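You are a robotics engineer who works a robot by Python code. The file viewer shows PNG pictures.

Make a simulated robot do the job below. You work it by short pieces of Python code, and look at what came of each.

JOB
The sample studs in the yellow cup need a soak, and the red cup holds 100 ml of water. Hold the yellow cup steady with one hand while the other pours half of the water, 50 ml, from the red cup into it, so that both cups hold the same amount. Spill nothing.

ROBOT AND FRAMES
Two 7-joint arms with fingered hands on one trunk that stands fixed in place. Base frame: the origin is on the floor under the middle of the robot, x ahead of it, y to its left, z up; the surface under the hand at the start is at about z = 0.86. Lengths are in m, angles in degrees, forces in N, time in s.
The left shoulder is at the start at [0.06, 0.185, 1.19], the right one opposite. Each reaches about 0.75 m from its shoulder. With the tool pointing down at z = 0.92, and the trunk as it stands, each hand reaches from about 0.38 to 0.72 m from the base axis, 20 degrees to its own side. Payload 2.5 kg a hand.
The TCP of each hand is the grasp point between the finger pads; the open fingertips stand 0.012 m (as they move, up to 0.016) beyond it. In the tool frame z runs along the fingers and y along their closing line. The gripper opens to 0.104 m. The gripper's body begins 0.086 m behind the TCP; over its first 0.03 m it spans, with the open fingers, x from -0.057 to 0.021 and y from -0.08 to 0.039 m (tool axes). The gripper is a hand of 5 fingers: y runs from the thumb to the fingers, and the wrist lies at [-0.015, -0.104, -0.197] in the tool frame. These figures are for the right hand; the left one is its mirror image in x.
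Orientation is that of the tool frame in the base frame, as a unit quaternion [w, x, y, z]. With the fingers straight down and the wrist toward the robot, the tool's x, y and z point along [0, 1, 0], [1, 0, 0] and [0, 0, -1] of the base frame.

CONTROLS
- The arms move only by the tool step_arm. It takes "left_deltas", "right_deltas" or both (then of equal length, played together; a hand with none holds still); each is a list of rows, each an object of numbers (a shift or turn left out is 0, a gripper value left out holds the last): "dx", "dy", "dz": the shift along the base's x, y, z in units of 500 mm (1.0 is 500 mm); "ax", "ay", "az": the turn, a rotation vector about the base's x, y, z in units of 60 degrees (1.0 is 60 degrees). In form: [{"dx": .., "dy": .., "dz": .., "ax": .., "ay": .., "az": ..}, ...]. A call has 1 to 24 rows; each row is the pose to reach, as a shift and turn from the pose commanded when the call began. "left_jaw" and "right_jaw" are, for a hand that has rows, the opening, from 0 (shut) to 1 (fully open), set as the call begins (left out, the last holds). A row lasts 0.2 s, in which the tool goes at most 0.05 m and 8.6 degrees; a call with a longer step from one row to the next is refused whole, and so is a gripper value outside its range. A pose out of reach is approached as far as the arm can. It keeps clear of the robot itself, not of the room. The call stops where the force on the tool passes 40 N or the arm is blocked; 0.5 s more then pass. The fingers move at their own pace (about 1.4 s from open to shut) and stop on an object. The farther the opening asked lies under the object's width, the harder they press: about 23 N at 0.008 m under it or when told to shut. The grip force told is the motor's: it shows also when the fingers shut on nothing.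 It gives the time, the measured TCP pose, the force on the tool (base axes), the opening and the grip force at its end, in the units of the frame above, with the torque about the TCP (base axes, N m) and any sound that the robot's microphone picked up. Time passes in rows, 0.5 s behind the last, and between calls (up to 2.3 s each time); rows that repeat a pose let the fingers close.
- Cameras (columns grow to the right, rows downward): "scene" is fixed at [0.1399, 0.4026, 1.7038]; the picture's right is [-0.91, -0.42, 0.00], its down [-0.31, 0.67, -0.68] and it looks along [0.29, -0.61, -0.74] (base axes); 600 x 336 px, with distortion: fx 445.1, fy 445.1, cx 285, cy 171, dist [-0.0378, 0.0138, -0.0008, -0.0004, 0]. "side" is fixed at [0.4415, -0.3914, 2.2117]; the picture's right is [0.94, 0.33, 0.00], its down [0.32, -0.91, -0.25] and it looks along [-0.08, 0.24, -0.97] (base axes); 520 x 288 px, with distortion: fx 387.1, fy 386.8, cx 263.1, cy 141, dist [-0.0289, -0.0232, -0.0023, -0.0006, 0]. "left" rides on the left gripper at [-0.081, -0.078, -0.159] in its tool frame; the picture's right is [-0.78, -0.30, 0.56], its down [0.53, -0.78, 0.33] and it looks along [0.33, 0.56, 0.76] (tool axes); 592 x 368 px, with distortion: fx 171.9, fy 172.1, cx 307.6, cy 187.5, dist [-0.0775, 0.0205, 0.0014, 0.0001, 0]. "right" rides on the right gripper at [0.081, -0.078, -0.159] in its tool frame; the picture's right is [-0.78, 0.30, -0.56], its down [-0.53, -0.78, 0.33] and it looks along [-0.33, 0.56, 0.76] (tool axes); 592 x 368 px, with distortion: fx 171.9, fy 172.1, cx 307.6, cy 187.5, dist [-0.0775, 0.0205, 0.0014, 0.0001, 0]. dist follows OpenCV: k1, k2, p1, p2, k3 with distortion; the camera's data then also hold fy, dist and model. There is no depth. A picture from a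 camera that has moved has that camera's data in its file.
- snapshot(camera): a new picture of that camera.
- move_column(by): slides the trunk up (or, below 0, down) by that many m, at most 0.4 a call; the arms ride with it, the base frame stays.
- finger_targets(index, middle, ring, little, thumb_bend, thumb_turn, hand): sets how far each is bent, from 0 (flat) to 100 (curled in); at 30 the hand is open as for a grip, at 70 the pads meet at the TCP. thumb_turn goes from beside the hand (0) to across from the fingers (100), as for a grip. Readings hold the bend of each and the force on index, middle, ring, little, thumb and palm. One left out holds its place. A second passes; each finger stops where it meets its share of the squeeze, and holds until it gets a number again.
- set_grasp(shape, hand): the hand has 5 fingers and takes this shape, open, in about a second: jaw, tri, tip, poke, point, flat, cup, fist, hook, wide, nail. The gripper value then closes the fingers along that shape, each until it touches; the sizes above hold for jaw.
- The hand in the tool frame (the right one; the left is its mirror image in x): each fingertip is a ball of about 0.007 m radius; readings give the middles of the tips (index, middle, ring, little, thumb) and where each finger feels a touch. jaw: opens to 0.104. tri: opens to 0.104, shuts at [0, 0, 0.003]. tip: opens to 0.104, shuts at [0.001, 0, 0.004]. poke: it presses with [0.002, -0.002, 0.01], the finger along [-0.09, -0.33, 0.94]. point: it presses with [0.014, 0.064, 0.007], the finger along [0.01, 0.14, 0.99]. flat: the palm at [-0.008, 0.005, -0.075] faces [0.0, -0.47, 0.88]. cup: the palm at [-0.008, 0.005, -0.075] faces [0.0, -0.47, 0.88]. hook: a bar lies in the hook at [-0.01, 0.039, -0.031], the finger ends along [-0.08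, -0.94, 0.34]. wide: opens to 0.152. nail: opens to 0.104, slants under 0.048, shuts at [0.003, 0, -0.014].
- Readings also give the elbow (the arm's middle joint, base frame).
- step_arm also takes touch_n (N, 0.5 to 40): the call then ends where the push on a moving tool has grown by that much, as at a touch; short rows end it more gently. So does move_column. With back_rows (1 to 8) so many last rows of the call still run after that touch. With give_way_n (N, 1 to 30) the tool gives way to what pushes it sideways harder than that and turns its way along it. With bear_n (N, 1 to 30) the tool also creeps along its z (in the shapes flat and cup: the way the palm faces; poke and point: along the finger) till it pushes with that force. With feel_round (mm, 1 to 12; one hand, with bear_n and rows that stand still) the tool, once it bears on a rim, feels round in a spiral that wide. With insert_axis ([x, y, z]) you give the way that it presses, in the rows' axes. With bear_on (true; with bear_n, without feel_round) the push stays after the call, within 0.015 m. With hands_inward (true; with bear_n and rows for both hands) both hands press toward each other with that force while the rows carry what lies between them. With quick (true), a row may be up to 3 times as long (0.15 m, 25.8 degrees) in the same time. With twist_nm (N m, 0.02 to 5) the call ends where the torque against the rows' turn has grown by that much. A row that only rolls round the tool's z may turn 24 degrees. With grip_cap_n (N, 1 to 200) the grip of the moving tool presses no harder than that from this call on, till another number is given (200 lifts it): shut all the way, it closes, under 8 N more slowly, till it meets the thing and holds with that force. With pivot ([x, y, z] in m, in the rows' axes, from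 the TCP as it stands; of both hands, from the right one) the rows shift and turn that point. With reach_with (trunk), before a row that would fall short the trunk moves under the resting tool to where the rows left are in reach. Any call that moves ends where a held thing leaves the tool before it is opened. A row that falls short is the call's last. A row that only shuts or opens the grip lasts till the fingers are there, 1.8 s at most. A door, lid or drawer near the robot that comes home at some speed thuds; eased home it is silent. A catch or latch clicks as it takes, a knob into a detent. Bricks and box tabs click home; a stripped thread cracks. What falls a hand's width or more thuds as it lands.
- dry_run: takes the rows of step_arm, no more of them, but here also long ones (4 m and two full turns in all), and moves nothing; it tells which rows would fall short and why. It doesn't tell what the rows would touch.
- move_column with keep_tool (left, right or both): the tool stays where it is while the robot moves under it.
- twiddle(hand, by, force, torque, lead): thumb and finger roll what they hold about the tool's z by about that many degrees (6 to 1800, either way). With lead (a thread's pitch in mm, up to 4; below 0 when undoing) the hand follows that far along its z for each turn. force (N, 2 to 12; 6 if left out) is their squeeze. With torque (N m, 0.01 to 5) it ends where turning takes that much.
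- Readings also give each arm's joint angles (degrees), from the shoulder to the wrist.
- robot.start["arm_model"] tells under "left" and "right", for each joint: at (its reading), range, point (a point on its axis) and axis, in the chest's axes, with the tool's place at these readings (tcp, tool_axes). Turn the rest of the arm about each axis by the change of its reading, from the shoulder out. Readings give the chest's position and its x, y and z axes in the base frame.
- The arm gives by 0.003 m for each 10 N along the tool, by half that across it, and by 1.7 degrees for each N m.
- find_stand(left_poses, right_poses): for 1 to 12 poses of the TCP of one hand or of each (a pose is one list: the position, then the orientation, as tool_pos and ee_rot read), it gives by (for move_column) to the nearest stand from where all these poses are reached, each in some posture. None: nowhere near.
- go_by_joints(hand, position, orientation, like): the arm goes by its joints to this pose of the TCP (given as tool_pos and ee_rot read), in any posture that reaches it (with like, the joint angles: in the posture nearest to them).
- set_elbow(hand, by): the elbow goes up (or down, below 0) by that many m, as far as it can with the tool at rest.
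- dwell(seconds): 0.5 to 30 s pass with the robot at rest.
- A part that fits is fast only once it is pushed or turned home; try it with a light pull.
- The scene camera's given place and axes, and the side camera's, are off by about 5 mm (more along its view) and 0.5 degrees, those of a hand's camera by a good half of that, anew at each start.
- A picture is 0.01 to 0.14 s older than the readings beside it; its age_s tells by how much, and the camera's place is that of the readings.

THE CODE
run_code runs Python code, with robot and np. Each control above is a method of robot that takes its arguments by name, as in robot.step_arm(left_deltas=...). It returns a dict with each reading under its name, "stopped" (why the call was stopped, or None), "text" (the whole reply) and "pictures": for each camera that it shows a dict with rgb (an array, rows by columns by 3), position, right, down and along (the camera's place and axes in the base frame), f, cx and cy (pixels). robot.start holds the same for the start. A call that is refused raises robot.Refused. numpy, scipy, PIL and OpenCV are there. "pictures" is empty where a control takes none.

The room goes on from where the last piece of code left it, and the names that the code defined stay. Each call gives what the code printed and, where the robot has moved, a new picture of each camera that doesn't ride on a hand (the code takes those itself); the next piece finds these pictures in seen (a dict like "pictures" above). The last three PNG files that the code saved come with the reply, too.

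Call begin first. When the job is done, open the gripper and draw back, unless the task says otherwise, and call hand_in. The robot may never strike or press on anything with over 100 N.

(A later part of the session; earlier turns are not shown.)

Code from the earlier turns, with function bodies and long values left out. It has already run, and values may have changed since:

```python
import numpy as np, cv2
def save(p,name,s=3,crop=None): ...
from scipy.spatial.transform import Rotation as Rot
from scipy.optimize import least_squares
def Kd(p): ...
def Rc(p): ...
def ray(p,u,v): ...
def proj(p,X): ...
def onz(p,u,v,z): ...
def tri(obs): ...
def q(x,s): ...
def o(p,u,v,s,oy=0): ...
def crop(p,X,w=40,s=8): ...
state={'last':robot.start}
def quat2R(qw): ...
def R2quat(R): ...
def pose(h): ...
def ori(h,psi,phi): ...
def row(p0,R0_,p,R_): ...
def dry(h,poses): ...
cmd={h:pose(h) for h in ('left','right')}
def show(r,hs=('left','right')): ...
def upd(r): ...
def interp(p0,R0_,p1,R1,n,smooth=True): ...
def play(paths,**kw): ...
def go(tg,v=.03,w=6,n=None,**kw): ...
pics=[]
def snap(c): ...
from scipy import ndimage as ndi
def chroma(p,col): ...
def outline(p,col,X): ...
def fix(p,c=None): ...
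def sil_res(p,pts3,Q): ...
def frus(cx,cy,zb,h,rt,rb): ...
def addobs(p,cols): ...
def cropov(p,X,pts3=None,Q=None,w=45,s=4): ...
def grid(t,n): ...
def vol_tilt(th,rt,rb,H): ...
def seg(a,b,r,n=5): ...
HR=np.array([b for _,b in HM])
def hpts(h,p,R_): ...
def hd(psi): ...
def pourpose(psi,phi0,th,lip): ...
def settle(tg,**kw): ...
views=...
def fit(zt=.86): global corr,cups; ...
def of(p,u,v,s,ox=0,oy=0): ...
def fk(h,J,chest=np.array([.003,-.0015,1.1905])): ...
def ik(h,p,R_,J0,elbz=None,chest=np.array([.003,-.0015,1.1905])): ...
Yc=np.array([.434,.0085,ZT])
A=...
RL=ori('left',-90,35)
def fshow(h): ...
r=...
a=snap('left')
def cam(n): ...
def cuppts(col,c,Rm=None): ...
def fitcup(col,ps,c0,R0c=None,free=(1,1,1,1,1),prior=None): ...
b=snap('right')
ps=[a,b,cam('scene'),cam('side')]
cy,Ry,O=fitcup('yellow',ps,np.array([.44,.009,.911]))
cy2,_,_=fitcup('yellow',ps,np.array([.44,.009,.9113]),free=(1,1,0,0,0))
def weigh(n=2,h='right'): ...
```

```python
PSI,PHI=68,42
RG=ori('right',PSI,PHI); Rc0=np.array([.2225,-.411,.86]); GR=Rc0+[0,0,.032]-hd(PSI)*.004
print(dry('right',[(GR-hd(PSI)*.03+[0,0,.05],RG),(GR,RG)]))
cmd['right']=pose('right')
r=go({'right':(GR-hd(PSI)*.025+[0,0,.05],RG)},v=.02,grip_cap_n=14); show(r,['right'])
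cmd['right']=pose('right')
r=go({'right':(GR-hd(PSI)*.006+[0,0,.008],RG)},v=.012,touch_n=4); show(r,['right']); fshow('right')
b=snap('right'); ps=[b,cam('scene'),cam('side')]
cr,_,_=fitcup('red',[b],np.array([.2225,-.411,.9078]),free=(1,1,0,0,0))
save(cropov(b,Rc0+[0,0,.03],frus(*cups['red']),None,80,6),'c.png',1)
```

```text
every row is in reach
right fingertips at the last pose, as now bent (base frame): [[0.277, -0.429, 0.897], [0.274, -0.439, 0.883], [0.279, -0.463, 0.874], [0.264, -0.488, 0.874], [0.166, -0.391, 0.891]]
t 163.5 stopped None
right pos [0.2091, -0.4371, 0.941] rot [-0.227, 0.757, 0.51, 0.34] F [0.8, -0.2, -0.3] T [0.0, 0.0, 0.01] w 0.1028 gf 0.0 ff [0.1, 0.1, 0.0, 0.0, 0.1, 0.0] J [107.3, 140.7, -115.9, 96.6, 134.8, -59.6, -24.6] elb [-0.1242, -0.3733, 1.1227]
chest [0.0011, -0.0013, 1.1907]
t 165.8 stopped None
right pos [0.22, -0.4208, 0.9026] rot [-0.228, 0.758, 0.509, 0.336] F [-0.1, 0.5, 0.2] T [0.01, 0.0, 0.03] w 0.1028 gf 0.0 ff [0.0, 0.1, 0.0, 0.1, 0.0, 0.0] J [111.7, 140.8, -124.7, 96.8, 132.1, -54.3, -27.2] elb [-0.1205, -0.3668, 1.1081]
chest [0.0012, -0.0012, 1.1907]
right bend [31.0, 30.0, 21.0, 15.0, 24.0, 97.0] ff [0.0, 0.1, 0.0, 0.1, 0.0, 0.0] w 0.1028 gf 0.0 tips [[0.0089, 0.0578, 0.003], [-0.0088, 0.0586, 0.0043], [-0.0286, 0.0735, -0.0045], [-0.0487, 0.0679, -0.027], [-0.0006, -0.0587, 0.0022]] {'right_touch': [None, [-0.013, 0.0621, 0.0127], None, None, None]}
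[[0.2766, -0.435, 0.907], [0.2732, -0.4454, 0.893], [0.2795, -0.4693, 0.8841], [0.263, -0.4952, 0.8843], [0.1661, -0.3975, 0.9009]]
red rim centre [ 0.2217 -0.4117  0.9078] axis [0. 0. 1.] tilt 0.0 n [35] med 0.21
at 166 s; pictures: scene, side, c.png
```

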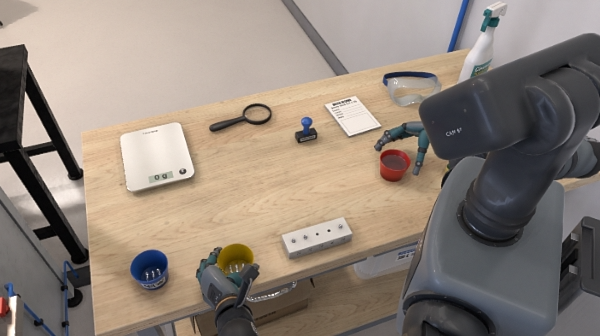

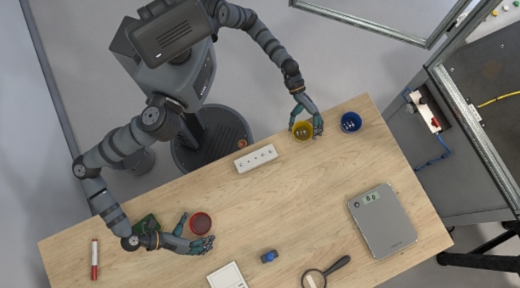

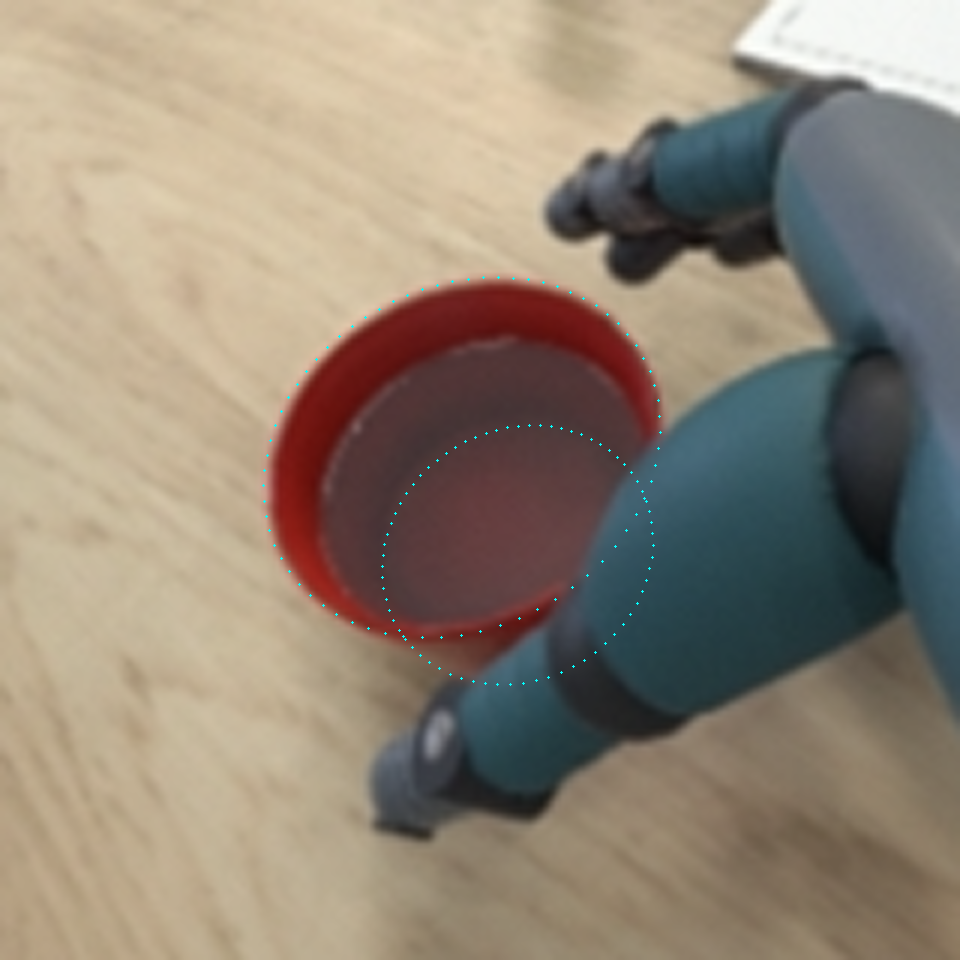

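```python
def upd(r):
    d={k:v for k,v in state['last'].items() if 'touch' not in k and 'mean' not in k}; d.update(r); state['last']=d; return r
GR=np.array([.222,-.4115,.8915])-hd(PSI)*.004
cmd['right']=pose('right')
r=go({'right':(GR,RG)},v=.006,touch_n=4); show(r,['right'])
T=dict(index=41,middle=40,thumb_bend=40)
for k in range(6):
    r=upd(robot.finger_targets(hand='right',**T)); r=upd(robot.dwell(seconds=1))
    ff=r['right_finger forces']; tp=np.array(r['right_fingertips'])
    print(T,'ff',ff,'y',tp[[0,1,4],1],r.get('right_touch'))
    tch=[ff[0]>.3,ff[1]>.3,ff[4]>.3]
    if (tch[0] or tch[1]) and tch[2]: break
    if not tch[0]: T['index']+=2
    if not tch[1]: T['middle']+=2
    if not tch[2]: T['thumb_bend']+=1.5
fshow('right')
b=snap('right')
save(cropov(b,Rc0+[0,0,.03],frus(*cups['red']),None,80,6),'c.png',1)
```

```text
t 167.0 stopped None
right pos [0.2208, -0.4157, 0.8907] rot [-0.228, 0.758, 0.509, 0.338] F [0.6, 0.7, 0.2] T [0.01, 0.04, 0.0] w 0.1028 gf 0.1 ff [0.0, 0.0, 0.0, 0.0, 0.0, 0.1] J [113.5, 141.3, -127.2, 96.1, 131.8, -53.7, -28.7] elb [-0.1194, -0.3672, 1.1013]
chest [0.0012, -0.0012, 1.1907]
{'index': 41, 'middle': 40, 'thumb_bend': 40} ff [0.1, 0.0, 0.1, 0.0, 0.1, 0.0] y [ 0.0581  0.0458 -0.0466] None
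{'index': 43, 'middle': 42, 'thumb_bend': 41.5} ff [0.0, 0.1, 0.0, 0.1, 0.1, 0.0] y [ 0.042   0.0443 -0.0466] None
{'index': 45, 'middle': 44, 'thumb_bend': 43.0} ff [0.1, 0.0, 0.1, 0.0, 0.3, 0.0] y [ 0.0401  0.0422 -0.0449] [None, None, None, None, [0.005, -0.037, 0.0036]]
{'index': 47, 'middle': 46, 'thumb_bend': 44.5} ff [2.9, 0.0, 0.0, 0.1, 2.7, 0.0] y [ 0.037   0.0377 -0.0438] [[0.0073, 0.0318, 0.0048], None, None, None, [0.0048, -0.0383, 0.0042]]
right bend [47.0, 46.0, 21.0, 15.0, 41.0, 97.0] ff [2.9, 0.0, 0.0, 0.1, 2.7, 0.0] w 0.0659 gf 2.7 tips [[0.0076, 0.037, 0.0043], [-0.0107, 0.0377, 0.0031], [-0.0286, 0.0735, -0.0045], [-0.0487, 0.0679, -0.027], [0.0015, -0.0438, 0.0033]] {'right_touch': [[0.0073, 0.0318, 0.0048], None, None, None, [0.0048, -0.0383, 0.0042]]}
[[0.2583, -0.422, 0.8936], [0.254, -0.4345, 0.8808], [0.2805, -0.4642, 0.8725], [0.264, -0.4901, 0.8726], [0.1816, -0.3961, 0.8899]]
at 176 s; pictures: scene, side, c.png
```

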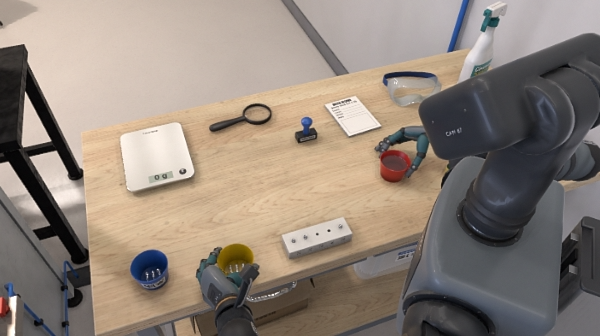

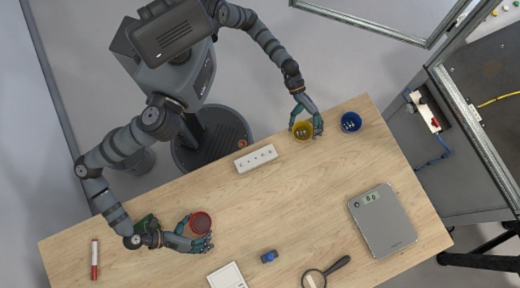

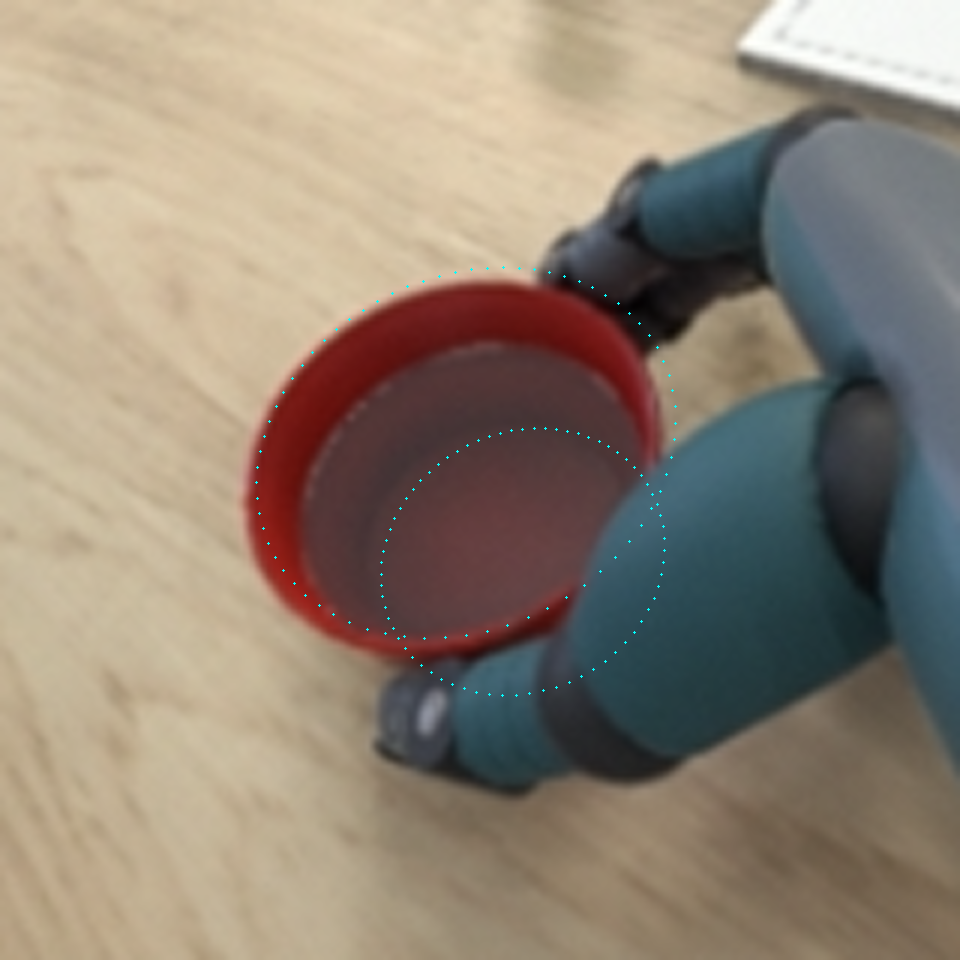

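```python
r=upd(robot.finger_targets(hand='right',middle=50)); r=upd(robot.dwell(seconds=1)); fshow('right')
r=upd(robot.finger_targets(hand='right',index=62,middle=62,thumb_bend=60)); r=upd(robot.dwell(seconds=2)); fshow('right'); show(r); print(r['right_mean force'])
b=snap('right'); ps=[b,cam('scene'),cam('side')]
cr,_,_=fitcup('red',[b],np.array([.2225,-.411,.9078]),free=(1,1,0,0,0))
save(cropov(b,Rc0+[0,0,.03],cuppts('red',cr),None,80,6),'c.png',1)
```

```text
right bend [46.0, 50.0, 21.0, 15.0, 46.0, 98.0] ff [1.3, 2.7, 0.0, 0.1, 3.5, 0.0] w 0.0663 gf 3.9 tips [[0.0056, 0.0383, 0.0046], [-0.0118, 0.0328, 0.0049], [-0.0286, 0.0735, -0.0045], [-0.0487, 0.0679, -0.027], [0.0009, -0.0429, 0.003]] {'right_touch': [[0.0073, 0.0323, 0.0041], [-0.0109, 0.0284, 0.0038], None, None, [0.003, -0.0367, 0.0035]]}
[[0.2591, -0.4235, 0.892], [0.2497, -0.432, 0.8788], [0.2806, -0.4642, 0.8726], [0.2641, -0.49, 0.8726], [0.1822, -0.3971, 0.8896]]
right bend [46.0, 49.0, 21.0, 15.0, 47.0, 98.0] ff [5.0, 3.3, 0.0, 0.1, 8.2, 0.0] w 0.0643 gf 8.2 tips [[0.0074, 0.0384, 0.0037], [-0.0108, 0.0343, 0.0052], [-0.0286, 0.0735, -0.0045], [-0.0487, 0.0679, -0.027], [0.0027, -0.0418, 0.0039]] {'right_touch': [[0.0074, 0.0332, 0.0045], [-0.0109, 0.0291, 0.0063], None, None, [0.0045, -0.0362, 0.0041]]}
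[[0.2594, -0.4231, 0.8938], [0.2514, -0.4318, 0.8792], [0.2805, -0.4642, 0.8724], [0.264, -0.4901, 0.8725], [0.1839, -0.3957, 0.8903]]
t 180.9 stopped None
left pos [0.4348, 0.01, 0.8977] rot [0.326, 0.625, 0.629, -0.329] F [-0.2, 0.3, -0.4] T [-0.05, -0.04, -0.01] w 0.0715 gf 6.6 ff [3.7, 2.7, 0.0, 0.1, 6.6, 0.0] J [10.6, 33.2, -30.3, 110.8, 49.4, -39.4, 51.1] elb [0.1184, 0.3224, 0.9642]
right pos [0.2209, -0.4158, 0.8908] rot [-0.228, 0.758, 0.51, 0.337] F [0.2, -0.9, 0.5] T [-0.01, 0.01, 0.03] w 0.0643 gf 8.2 ff [5.0, 3.3, 0.0, 0.1, 8.2, 0.0] J [113.5, 141.3, -127.2, 96.2, 131.7, -53.6, -28.7] elb [-0.1194, -0.3672, 1.1013]
chest [0.0012, -0.0012, 1.1907]
[-0.3, 0.09, -0.09]
red rim centre [ 0.2213 -0.4093  0.9078] axis [0. 0. 1.] tilt 0.0 n [28] med 0.27
at 181 s; pictures: scene, side, c.png
```

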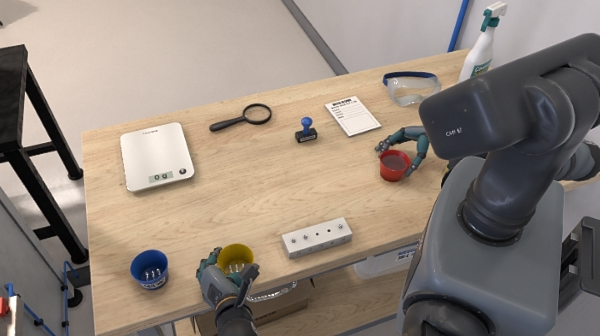

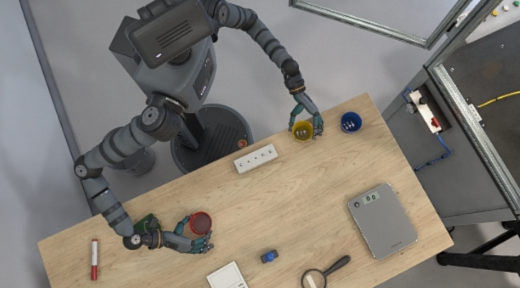

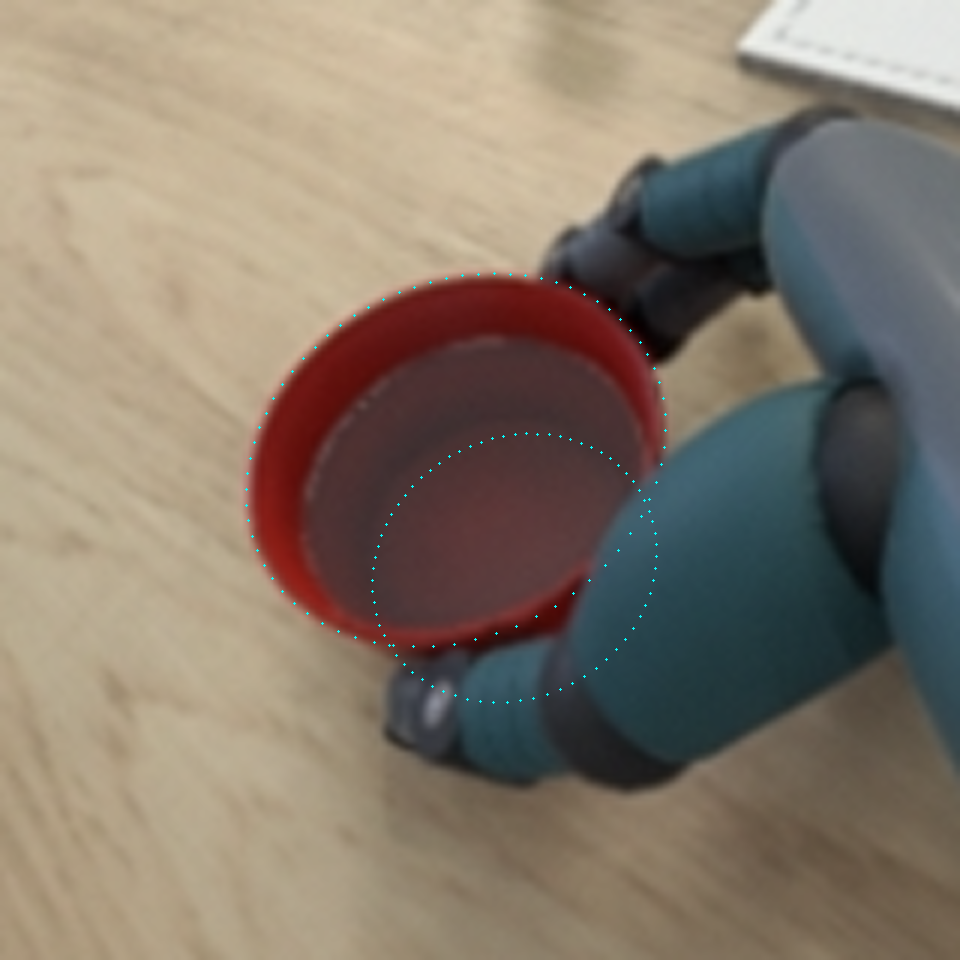

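```python
b_table=b; p_t,R_t=pose('right'); 
cup_in_tool=R_t.inv().apply(cr-p_t); cupR_in_tool=R_t.inv()
def cup_pose(p=None,Rm=None):
    if p is None: p,Rm=pose('right')
    return p+Rm.apply(cup_in_tool),Rm*cupR_in_tool
cmd['right']=pose('right')
r=go({'right':(p_t+[0,0,.01],R_t)},n=6); r=upd(robot.dwell(seconds=3)); print(r['right_mean force']); fshow('right')
b1=snap('right')
ok=r['right_finger forces'][4]>4
if ok:
    r=go({'right':(p_t+[0,0,.06],R_t)},n=10); F_full=weigh(3); fshow('right'); show(r,['right'])
b2=snap('right')
c,Rm=cup_pose(); print(c); cr2,Rr2,_=fitcup('red',[b2,],c,Rm)
save(np.hstack([cv2.resize(x['rgb'][120:280,240:400],None,fx=4,fy=4,interpolation=cv2.INTER_CUBIC) for x in (b_table,b1,b2)]),'c.png',1)
```

```text
[0.06, -0.02, -1.04]
right bend [46.0, 49.0, 21.0, 15.0, 47.0, 98.0] ff [5.4, 3.3, 0.0, 0.1, 8.2, 0.0] w 0.0643 gf 8.5 tips [[0.0074, 0.0384, 0.0037], [-0.0114, 0.0345, 0.0064], [-0.0286, 0.0735, -0.0045], [-0.0487, 0.0679, -0.027], [0.0018, -0.0407, 0.003]] {'right_touch': [[0.008, 0.0336, 0.0039], [-0.0108, 0.0296, 0.0062], None, None, [0.0033, -0.0367, 0.0031]]}
[[0.2602, -0.4214, 0.9034], [0.2526, -0.4297, 0.8876], [0.2813, -0.4625, 0.882], [0.2648, -0.4884, 0.8821], [0.1853, -0.3956, 0.8998]]
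mean forces [[-0.02, 0.02, -1.12], [0.03, -0.02, -1.1], [0.04, 0.01, -1.1]] -> [ 0.017  0.003 -1.107]
right bend [46.0, 49.0, 21.0, 15.0, 47.0, 98.0] ff [5.3, 3.4, 0.0, 0.0, 8.2, 0.0] w 0.0643 gf 8.3 tips [[0.0074, 0.0384, 0.0037], [-0.0114, 0.0345, 0.0064], [-0.0286, 0.0735, -0.0045], [-0.0487, 0.0679, -0.027], [0.0018, -0.0407, 0.003]] {'right_touch': [[0.0081, 0.0331, 0.0038], [-0.0098, 0.0301, 0.0067], None, None, [0.0041, -0.036, 0.0035]]}
[[0.2595, -0.4237, 0.9529], [0.2519, -0.432, 0.9371], [0.2806, -0.4648, 0.9315], [0.2641, -0.4907, 0.9316], [0.1846, -0.3979, 0.9493]]
t 187.7 stopped None
right pos [0.2209, -0.4164, 0.95] rot [-0.228, 0.758, 0.51, 0.337] F [0.3, -0.4, -0.7] T [-0.01, 0.0, -0.01] w 0.0643 gf 8.7 ff [5.3, 3.3, 0.0, 0.1, 8.2, 0.0] J [105.3, 141.8, -115.3, 103.8, 133.3, -55.2, -20.4] elb [-0.1307, -0.3657, 1.1304]
chest [0.0012, -0.0013, 1.1907]
[ 0.22138056 -0.40987439  0.9669    ]
red rim centre [ 0.2222 -0.4099  0.967 ] axis [-0.026 -0.017  1.   ] tilt 1.8 n [29] med 0.21
at 278 s; pictures: scene, side, c.png
```

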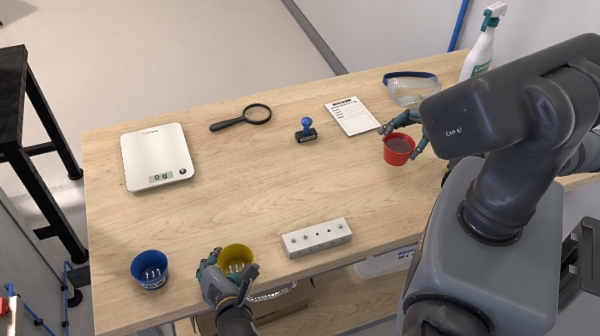

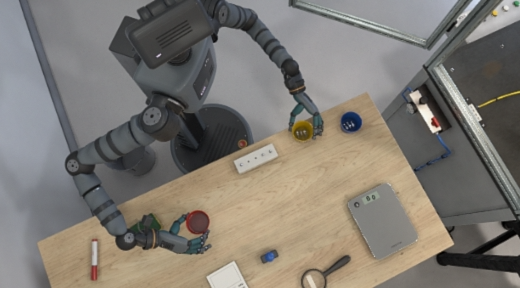

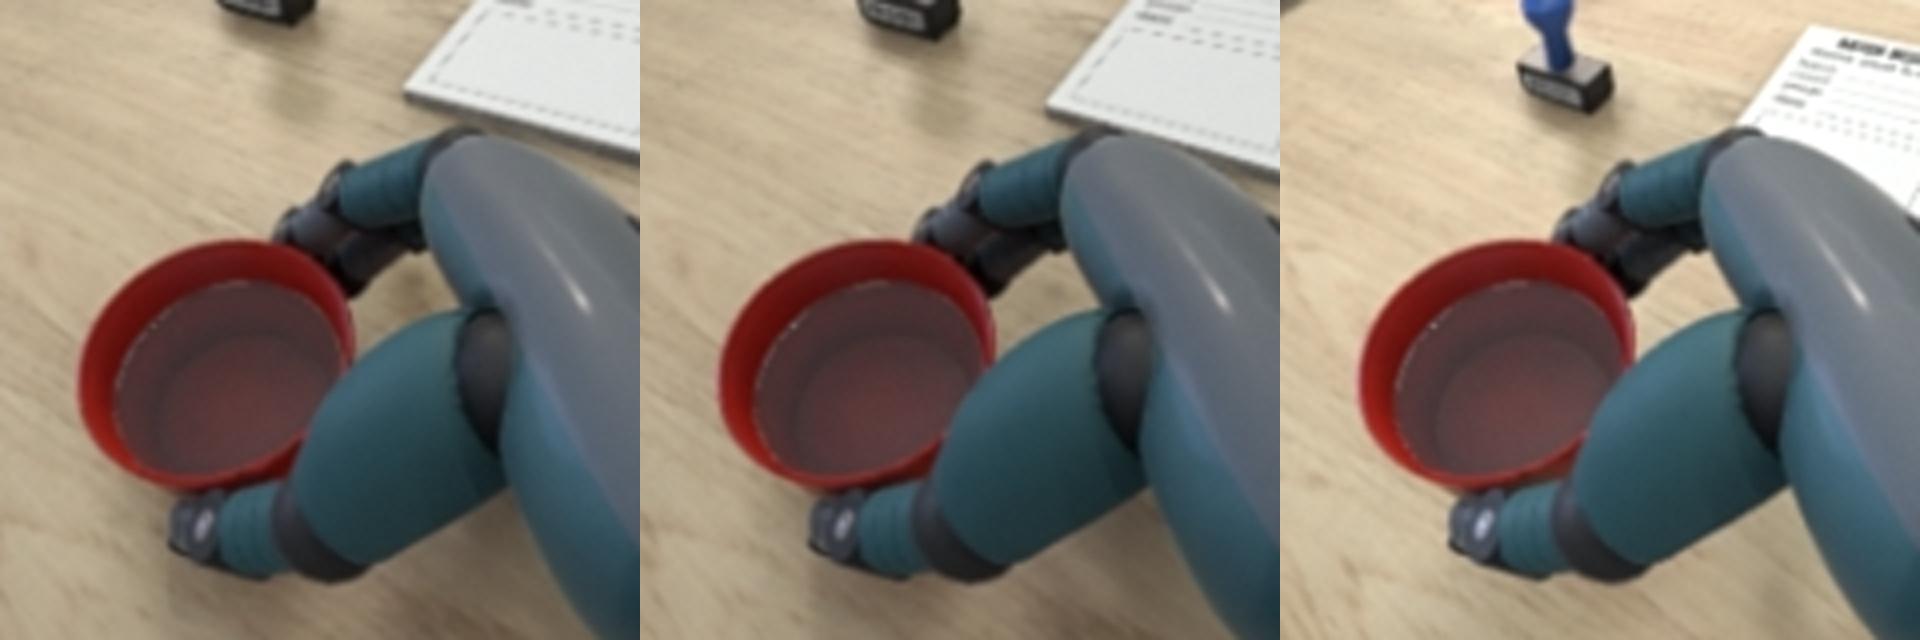

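```python
def water_edge(p,c,Rm,rin=(.0368,.0295),H=.0458,angs=None,col='red',dbg=None):
    # walk down the inner wall; find the place where the colour turns grey
    pf=fix(p); ch=chroma(p,col); out=[]
    for a_ in (np.arange(0,360,6) if angs is None else angs):
        d=np.linspace(.003,H-.003,160); rr=rin[0]+(rin[1]-rin[0])*d/H
        P=Rm.apply(np.c_[rr*np.cos(np.radians(a_)),rr*np.sin(np.radians(a_)),-d])+c
        n=-Rm.apply(hd(a_)); vd=pf['position']-P[50]; 
        if n@vd/np.linalg.norm(vd)<.18: continue
        uv=proj(pf,P); pr=ndi.map_coordinates(ch,[uv[:,1],uv[:,0]],order=1)
        hi=pr[:25].max(); lo=pr.min(); 
        if hi-lo<.15: continue
        i0=pr[:25].argmax(); i=i0+np.argmax(pr[i0:]<lo+.45*(hi-lo)); out.append(np.r_[P[i],d[i],a_])
    return np.array(out)
def vol_up(depth,rin=(.0368,.0295),H=.0458):
    r1=rin[0]+(rin[1]-rin[0])*depth/H; h=H-depth; return np.pi*h/3*(r1*r1+r1*rin[1]+rin[1]**2)*1e6
for p,c in ((b_table,cr),(views[1],np.array([.2225,-.411,.9078])),(pics[5],np.array([.2225,-.411,.9078])),(b2,cup_pose()[0])):
    W=water_edge(p,c,Rot.identity()); d=np.median(W[:,3]); print(len(W),'depth',d.round(4),W[:,3].std().round(4),'vol',vol_up(d).round(1))
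PS=88; YR=np.array([.440,.009,.9113])
def cup2tool(c,Rcup): Rt=Rcup*cupR_in_tool.inv(); return c-Rt.apply(cup_in_tool),Rt
def pour_cup(th,fw=None,up=0):
    Rcup=Rot.from_rotvec(np.cross([0,0,1],hd(PS))*np.radians(th))*Rot.from_euler('z',PS-PSI,degrees=True)
    fw=np.interp(th,[0,22,40],[-.004,0,.003]) if fw is None else fw
    lip=YR+hd(PS)*fw+[0,0,.0485*np.cos(np.radians(th+8.7))+.006+up]
    return lip-Rcup.apply(hd(PSI)*.0375),Rcup
def pour_tool(th,**k): return cup2tool(*pour_cup(th,**k))
A=hpts('left',*pose('left'))
for th in (0,15,25,35,42,48):
    Bp=hpts('right',*pour_tool(th)); Dm=np.linalg.norm(A[:,None]-Bp[None],axis=2)-HR[:,None]-HR[None]
    C=cuppts('red',*pour_cup(th)); Dc=np.linalg.norm(A[:,None]-C[None],axis=2)-HR[:,None]
    print(th,pour_tool(th)[0].round(3),'hands',Dm.min().round(3),'cup-lefthand',Dc.min().round(3))
W1=(np.array([.33,-.30,.98]),ori('right',75,PHI)); W2=(pour_tool(0)[0]+[0,-.06,.025],pour_tool(0)[1])
print(dry('right',[W1,W2,pour_tool(0),pour_tool(15),pour_tool(30),pour_tool(47)]))
```

```text
30 depth 0.0161 0.0007 vol 94.8
27 depth 0.018 0.0015 vol 87.9
Traceback (most recent call last):
  File "code20", line 18, in <module>
    W=water_edge(p,c,Rot.identity()); d=np.median(W[:,3]); print(len(W),'depth',d.round(4),W[:,3].std().round(4),'vol',vol_up(d).round(1))
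                                                  ~^^^^^
IndexError: too many indices for array: array is 1-dimensional, but 2 were indexed
at 278 s; pictures: none, as the robot has not moved
```

```python
W=water_edge(b2,*cup_pose()); d=np.median(W[:,3]); print(len(W),'depth',d.round(4),W[:,3].std().round(4),'vol',vol_up(d).round(1))
PS=88; YR=np.array([.440,.009,.9113])
def cup2tool(c,Rcup): Rt=Rcup*cupR_in_tool.inv(); return c-Rt.apply(cup_in_tool),Rt
def pour_cup(th,fw=None,up=0):
    Rcup=Rot.from_rotvec(np.cross([0,0,1],hd(PS))*np.radians(th))*Rot.from_euler('z',PS-PSI,degrees=True)
    fw=np.interp(th,[0,22,40],[-.004,0,.003]) if fw is None else fw
    lip=YR+hd(PS)*fw+[0,0,.0485*np.cos(np.radians(th+8.7))+.006+up]
    return lip-Rcup.apply(hd(PSI)*.0375),Rcup
def pour_tool(th,**k): return cup2tool(*pour_cup(th,**k))
A=hpts('left',*pose('left'))
for th in (0,15,25,35,42,48):
    Bp=hpts('right',*pour_tool(th)); Dm=np.linalg.norm(A[:,None]-Bp[None],axis=2)-HR[:,None]-HR[None]
    C=cuppts('red',*pour_cup(th)); Dc=np.linalg.norm(A[:,None]-C[None],axis=2)-HR[:,None]
    print(th,pour_tool(th)[0].round(3),'hands',Dm.min().round(3),'cup-lefthand',Dc.min().round(3))
W1=(np.array([.33,-.30,.98]),ori('right',75,PHI)); W2=(pour_tool(0)[0]+[0,-.06,.025],pour_tool(0)[1])
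print(dry('right',[W1,W2,pour_tool(0),pour_tool(15),pour_tool(30),pour_tool(47)]))
```

```text
30 depth 0.015 0.0011 vol 98.9
0 [ 0.44  -0.039  0.948] hands 0.042 cup-lefthand 0.018
15 [ 0.44  -0.039  0.957] hands 0.049 cup-lefthand 0.024
25 [ 0.44  -0.037  0.961] hands 0.05 cup-lefthand 0.028
35 [ 0.441 -0.034  0.963] hands 0.049 cup-lefthand 0.032
42 [ 0.441 -0.032  0.965] hands 0.042 cup-lefthand 0.031
48 [ 0.441 -0.03   0.965] hands 0.025 cup-lefthand 0.03
every row is in reach
right fingertips at the last pose, as now bent (base frame): [[0.479, -0.023, 0.961], [0.475, -0.041, 0.959], [0.513, -0.06, 0.97], [0.507, -0.08, 0.991], [0.4, -0.026, 0.962]]
at 278 s; pictures: scene, side
```

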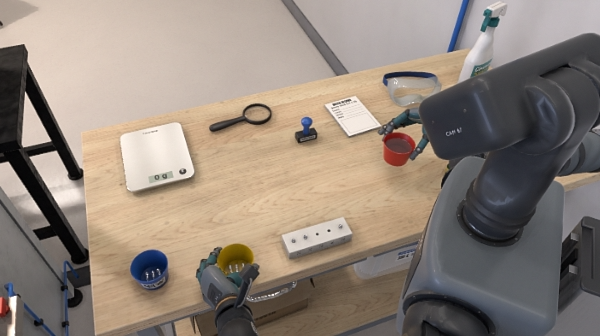

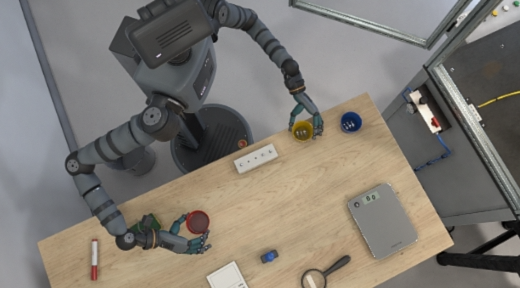

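```python
cmd['right']=pose('right')
r=go({'right':W1},n=20); show(r,['right'])
if not r['stopped']:
    r=go({'right':W2},n=24); show(r,['right'])
r=upd(robot.dwell(seconds=2)); fshow('right')
a=snap('left');b=snap('right')
save(np.vstack([a['rgb'],b['rgb']]),'hands.png',2)
```

```text
t 282.2 stopped None
right pos [0.3312, -0.2988, 0.9791] rot [-0.247, 0.724, 0.558, 0.322] F [0.0, -0.3, -1.1] T [-0.04, 0.0, -0.01] w 0.0642 gf 8.1 ff [5.3, 3.2, 0.0, 0.1, 8.2, 0.0] J [97.3, 120.5, -115.7, 123.7, 121.6, -28.4, 5.8] elb [-0.059, -0.424, 1.1671]
chest [0.0018, -0.0011, 1.1913]
t 287.5 stopped None
right pos [0.4409, -0.0977, 0.9733] rot [-0.285, 0.656, 0.634, 0.293] F [-0.3, 0.3, -1.8] T [0.01, 0.01, 0.01] w 0.0641 gf 8.2 ff [5.2, 3.2, 0.0, 0.0, 8.0, 0.0] J [78.5, 70.9, -99.4, 121.4, 49.3, -19.2, 92.2] elb [0.1642, -0.4327, 1.1657]
chest [0.005, -0.0015, 1.1909]
right bend [46.0, 49.0, 21.0, 15.0, 47.0, 98.0] ff [5.2, 3.1, 0.0, 0.0, 8.0, 0.0] w 0.0641 gf 7.9 tips [[0.0074, 0.0384, 0.0037], [-0.0114, 0.0345, 0.0064], [-0.0286, 0.0735, -0.0045], [-0.0487, 0.0679, -0.027], [0.0018, -0.0407, 0.003]] {'right_touch': [[0.0081, 0.0334, 0.0045], [-0.0097, 0.0292, 0.0056], None, None, [0.0033, -0.0358, 0.0048]]}
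[[0.4793, -0.0914, 0.9762], [0.4751, -0.1017, 0.9603], [0.5134, -0.1226, 0.9547], [0.5068, -0.1526, 0.9547], [0.4001, -0.093, 0.9726]]
at 290 s; pictures: scene, side, hands.png
```

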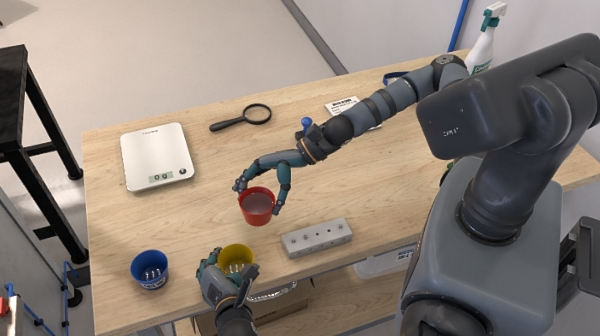

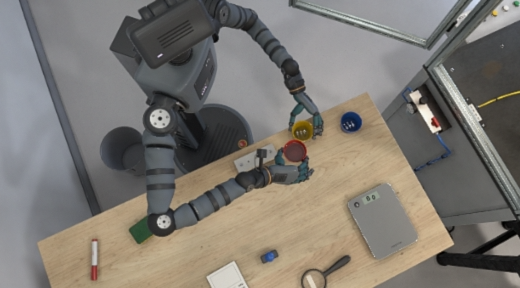

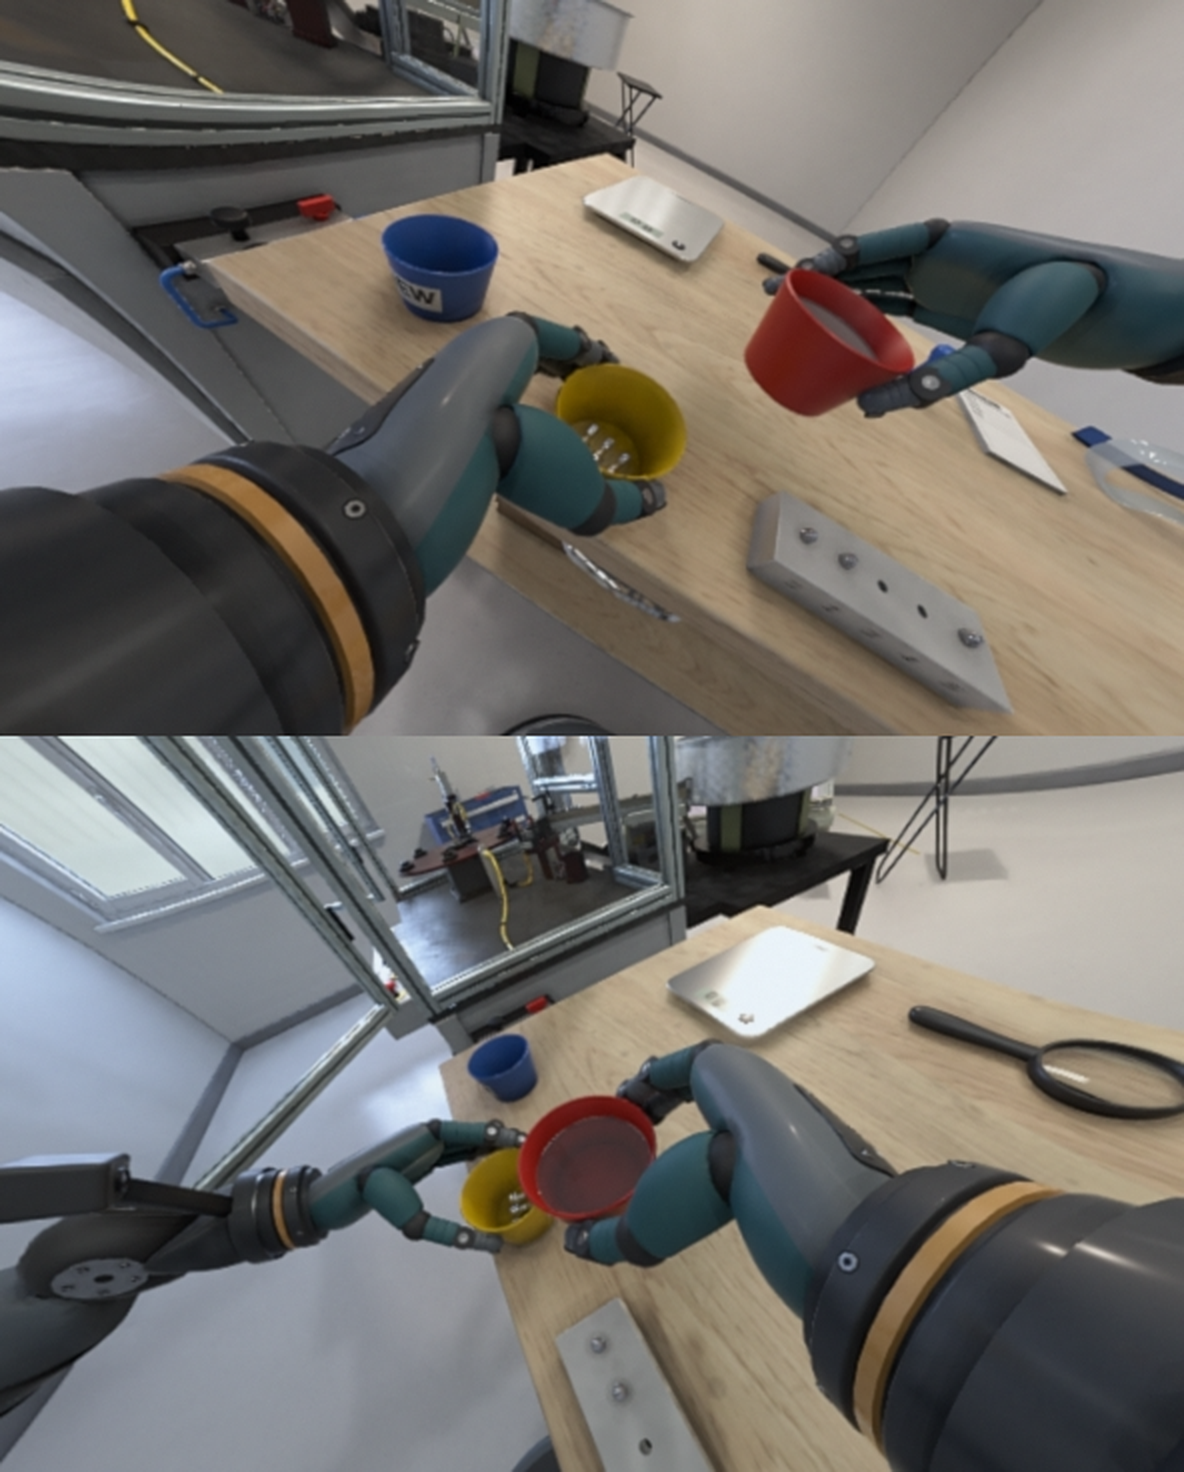

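```python
c,Rm=cup_pose(); print('expected',c.round(4),Rm.apply([0,0,1]).round(3))
fitcup('red',[a,b,cam('scene'),cam('side')],c,Rm); fitcup('red',[a],c,Rm)
cy3,_,_=fitcup('yellow',[a,b,cam('scene')],YR,free=(1,1,0,0,0))
cmd['right']=pose('right')
r=go({'right':pour_tool(12,up=.006)},n=18); r=upd(robot.dwell(seconds=1)); show(r)
a=snap('left');b=snap('right'); ps=[a,b,cam('scene'),cam('side')]
c,Rm=cup_pose(); print('expected',c.round(4),Rm.apply([0,0,1]).round(3),'lip',(c+Rm.apply(hd(PSI)*.0375)).round(4))
c2,Rm2,_=fitcup('red',ps,c,Rm)
save(grid([cropov(p,YR+[0,-.015,.02],np.vstack([cuppts('red',c,Rm),cuppts('yellow',YR)[:72]]),None,w,s) for p,w,s in zip(ps,(70,70,42,28),(6*.5*2*.5*2,6,10,15)) for s in [int(s)]],2),'c.png',.75)
```

```text
expected [ 0.4388 -0.0916  0.9902] [ 0.    -0.004  1.   ]
red rim centre [ 0.4377 -0.0902  0.9908] axis [-0.039  0.034  0.999] tilt 3.0 n [27, 17, 38, 24] med 0.42
red rim centre [ 0.4384 -0.0903  0.9898] axis [-0.042  0.068  0.997] tilt 4.6 n [27] med 0.49
yellow rim centre [0.4402 0.0093 0.9113] axis [0. 0. 1.] tilt 0.0 n [22, 25] med 0.83
t 294.9 stopped None
left pos [0.4346, 0.0112, 0.8974] rot [0.326, 0.625, 0.629, -0.329] F [-0.4, 0.3, 1.0] T [-0.03, 0.04, 0.0] w 0.0715 gf 6.4 ff [3.7, 2.6, 0.0, 0.1, 6.5, 0.0] J [10.2, 33.2, -30.2, 111.2, 48.9, -39.3, 51.3] elb [0.1163, 0.3251, 0.9676]
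right pos [0.4395, -0.0378, 0.9618] rot [-0.212, 0.685, 0.661, 0.219] F [0.8, 0.8, -1.6] T [-0.01, 0.02, -0.01] w 0.064 gf 8.5 ff [5.2, 3.2, 0.0, 0.0, 8.1, 0.0] J [78.5, 54.5, -95.4, 124.5, 37.2, -45.2, 104.4] elb [0.2287, -0.3912, 1.1575]
chest [0.0041, -0.0003, 1.192]
expected [ 0.4377 -0.028   0.9771] [0.007 0.216 0.976] lip [0.439  0.0086 0.9689]
red rim centre [ 0.4387 -0.0279  0.9768] axis [-0.001  0.226  0.974] tilt 13.1 n [28, 17, 38, 24] med 3.24
at 295 s; pictures: scene, side, c.png
```

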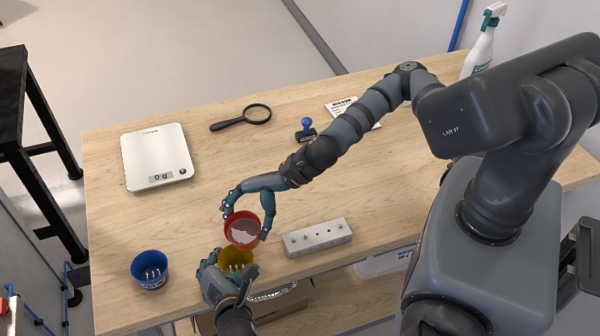

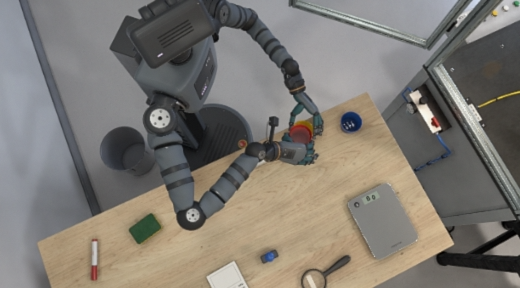

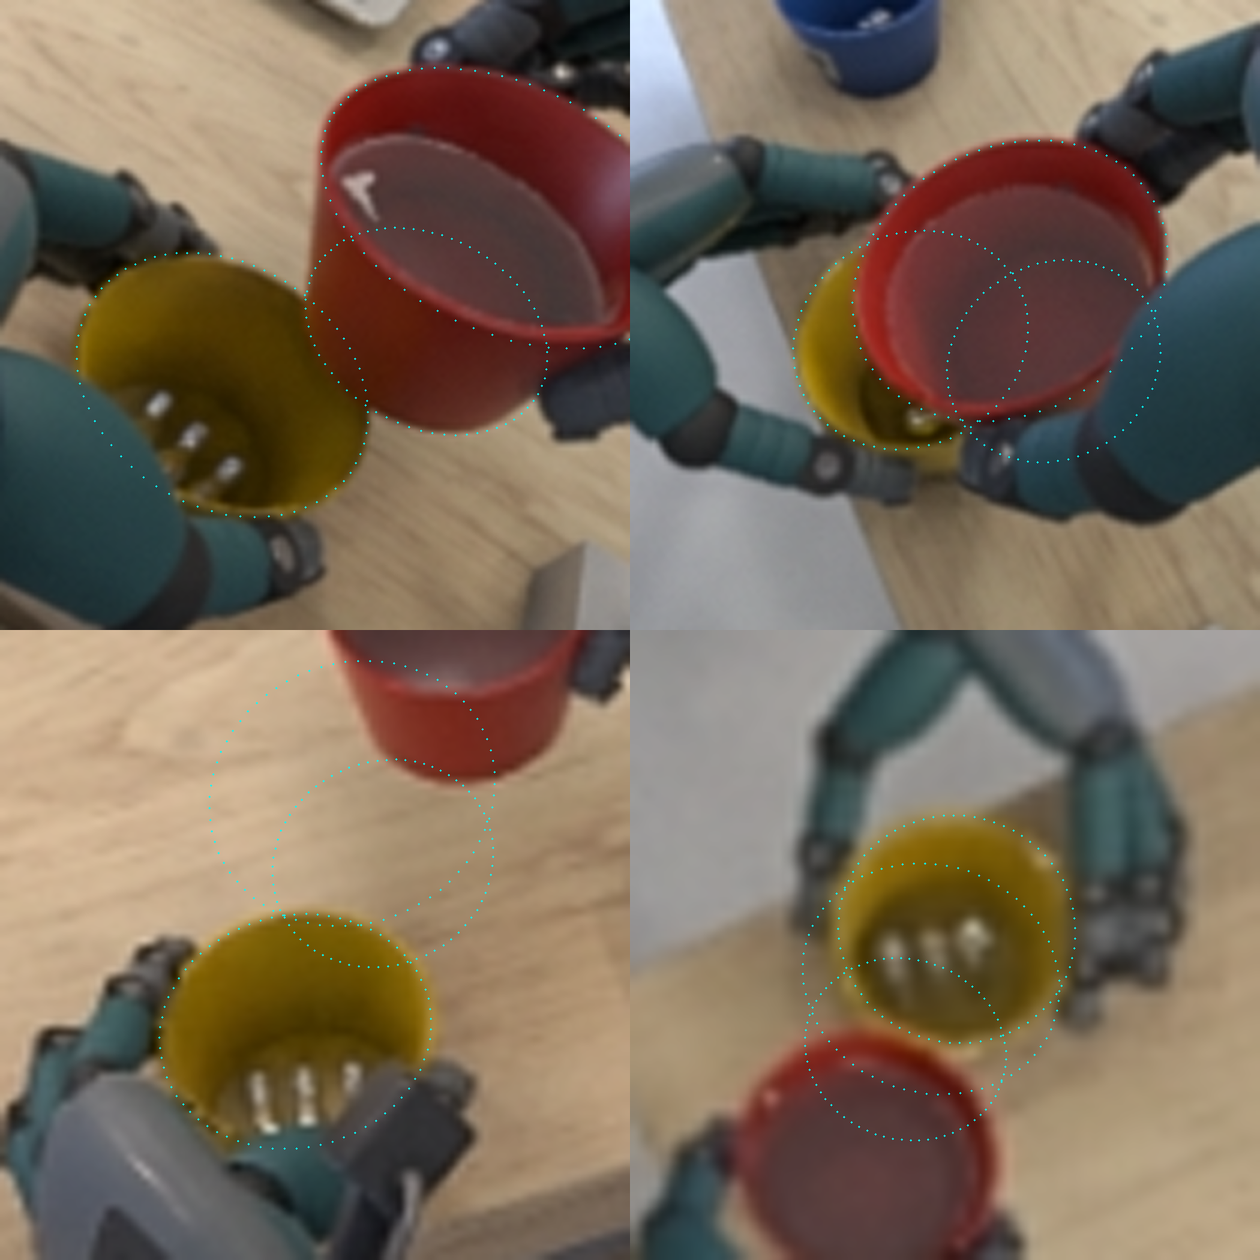

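```python
def tilt(t0,t1,step,hold=0,**k):
    n=max(1,int(np.ceil(abs(t1-t0)/step))); ths=list(np.linspace(t0,t1,n+1)[1:])+[t1]*hold
    return play({'right':[pour_tool(t,up=np.interp(t,[12,22],[.006,.002])) for t in ths]},**k)
def both():
    a=snap('left');b=snap('right'); return a,b
def view(ab,s=4):
    a,b=ab; return np.hstack([cv2.resize(a['rgb'][130:270,260:420],None,fx=s,fy=s,interpolation=cv2.INTER_CUBIC),cv2.resize(b['rgb'][150:290,200:360],None,fx=s,fy=s,interpolation=cv2.INTER_CUBIC)])
def real_tilt():
    c,Rm=cup_pose(); return np.degrees(np.arccos(Rm.apply([0,0,1])[2])).round(2),(c+Rm.apply(hd(PSI)*.0375)).round(4)
r=tilt(12,33,1.0); print(r['time'],r['stopped'],real_tilt()); v1=both()
r=upd(robot.dwell(seconds=2)); print(r['time'],r['right_mean force'],real_tilt()); v2=both()
r=tilt(33,22,1.5); v3=both(); show(r)
F1=weigh(2); print('poured ml',(F1[2]-F_full[2])/9.81*1000)
save(np.vstack([view(v1),view(v2),view(v3)]),'c.png',1)
```

```text
300.0 None (np.float64(33.06), array([0.4388, 0.0109, 0.9566]))
302.9 [0.14, 0.04, -0.89] (np.float64(33.06), array([0.4388, 0.011 , 0.9566]))
t 305.8 stopped None
left pos [0.4346, 0.0113, 0.8974] rot [0.326, 0.625, 0.629, -0.329] F [0.2, 0.7, 0.1] T [-0.01, 0.02, -0.03] w 0.0715 gf 6.8 ff [3.7, 2.6, 0.0, 0.0, 6.5, 0.0] J [10.1, 33.2, -30.2, 111.3, 48.9, -39.4, 51.3] elb [0.1163, 0.3251, 0.9676]
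right pos [0.4411, -0.038, 0.9625] rot [-0.154, 0.702, 0.677, 0.159] F [-0.1, -0.6, -1.2] T [0.02, -0.03, -0.01] w 0.064 gf 8.8 ff [5.1, 3.2, 0.1, 0.1, 7.9, 0.0] J [84.0, 48.5, -96.9, 124.6, 41.4, -57.3, 101.5] elb [0.2526, -0.3758, 1.1688]
chest [0.0041, -0.0002, 1.1919]
mean forces [[0.04, -0.02, -0.94], [0.02, 0.03, -1.01]] -> [ 0.03   0.005 -0.975]
poured ml 13.421678559293241
at 367 s; pictures: scene, side, c.png
```

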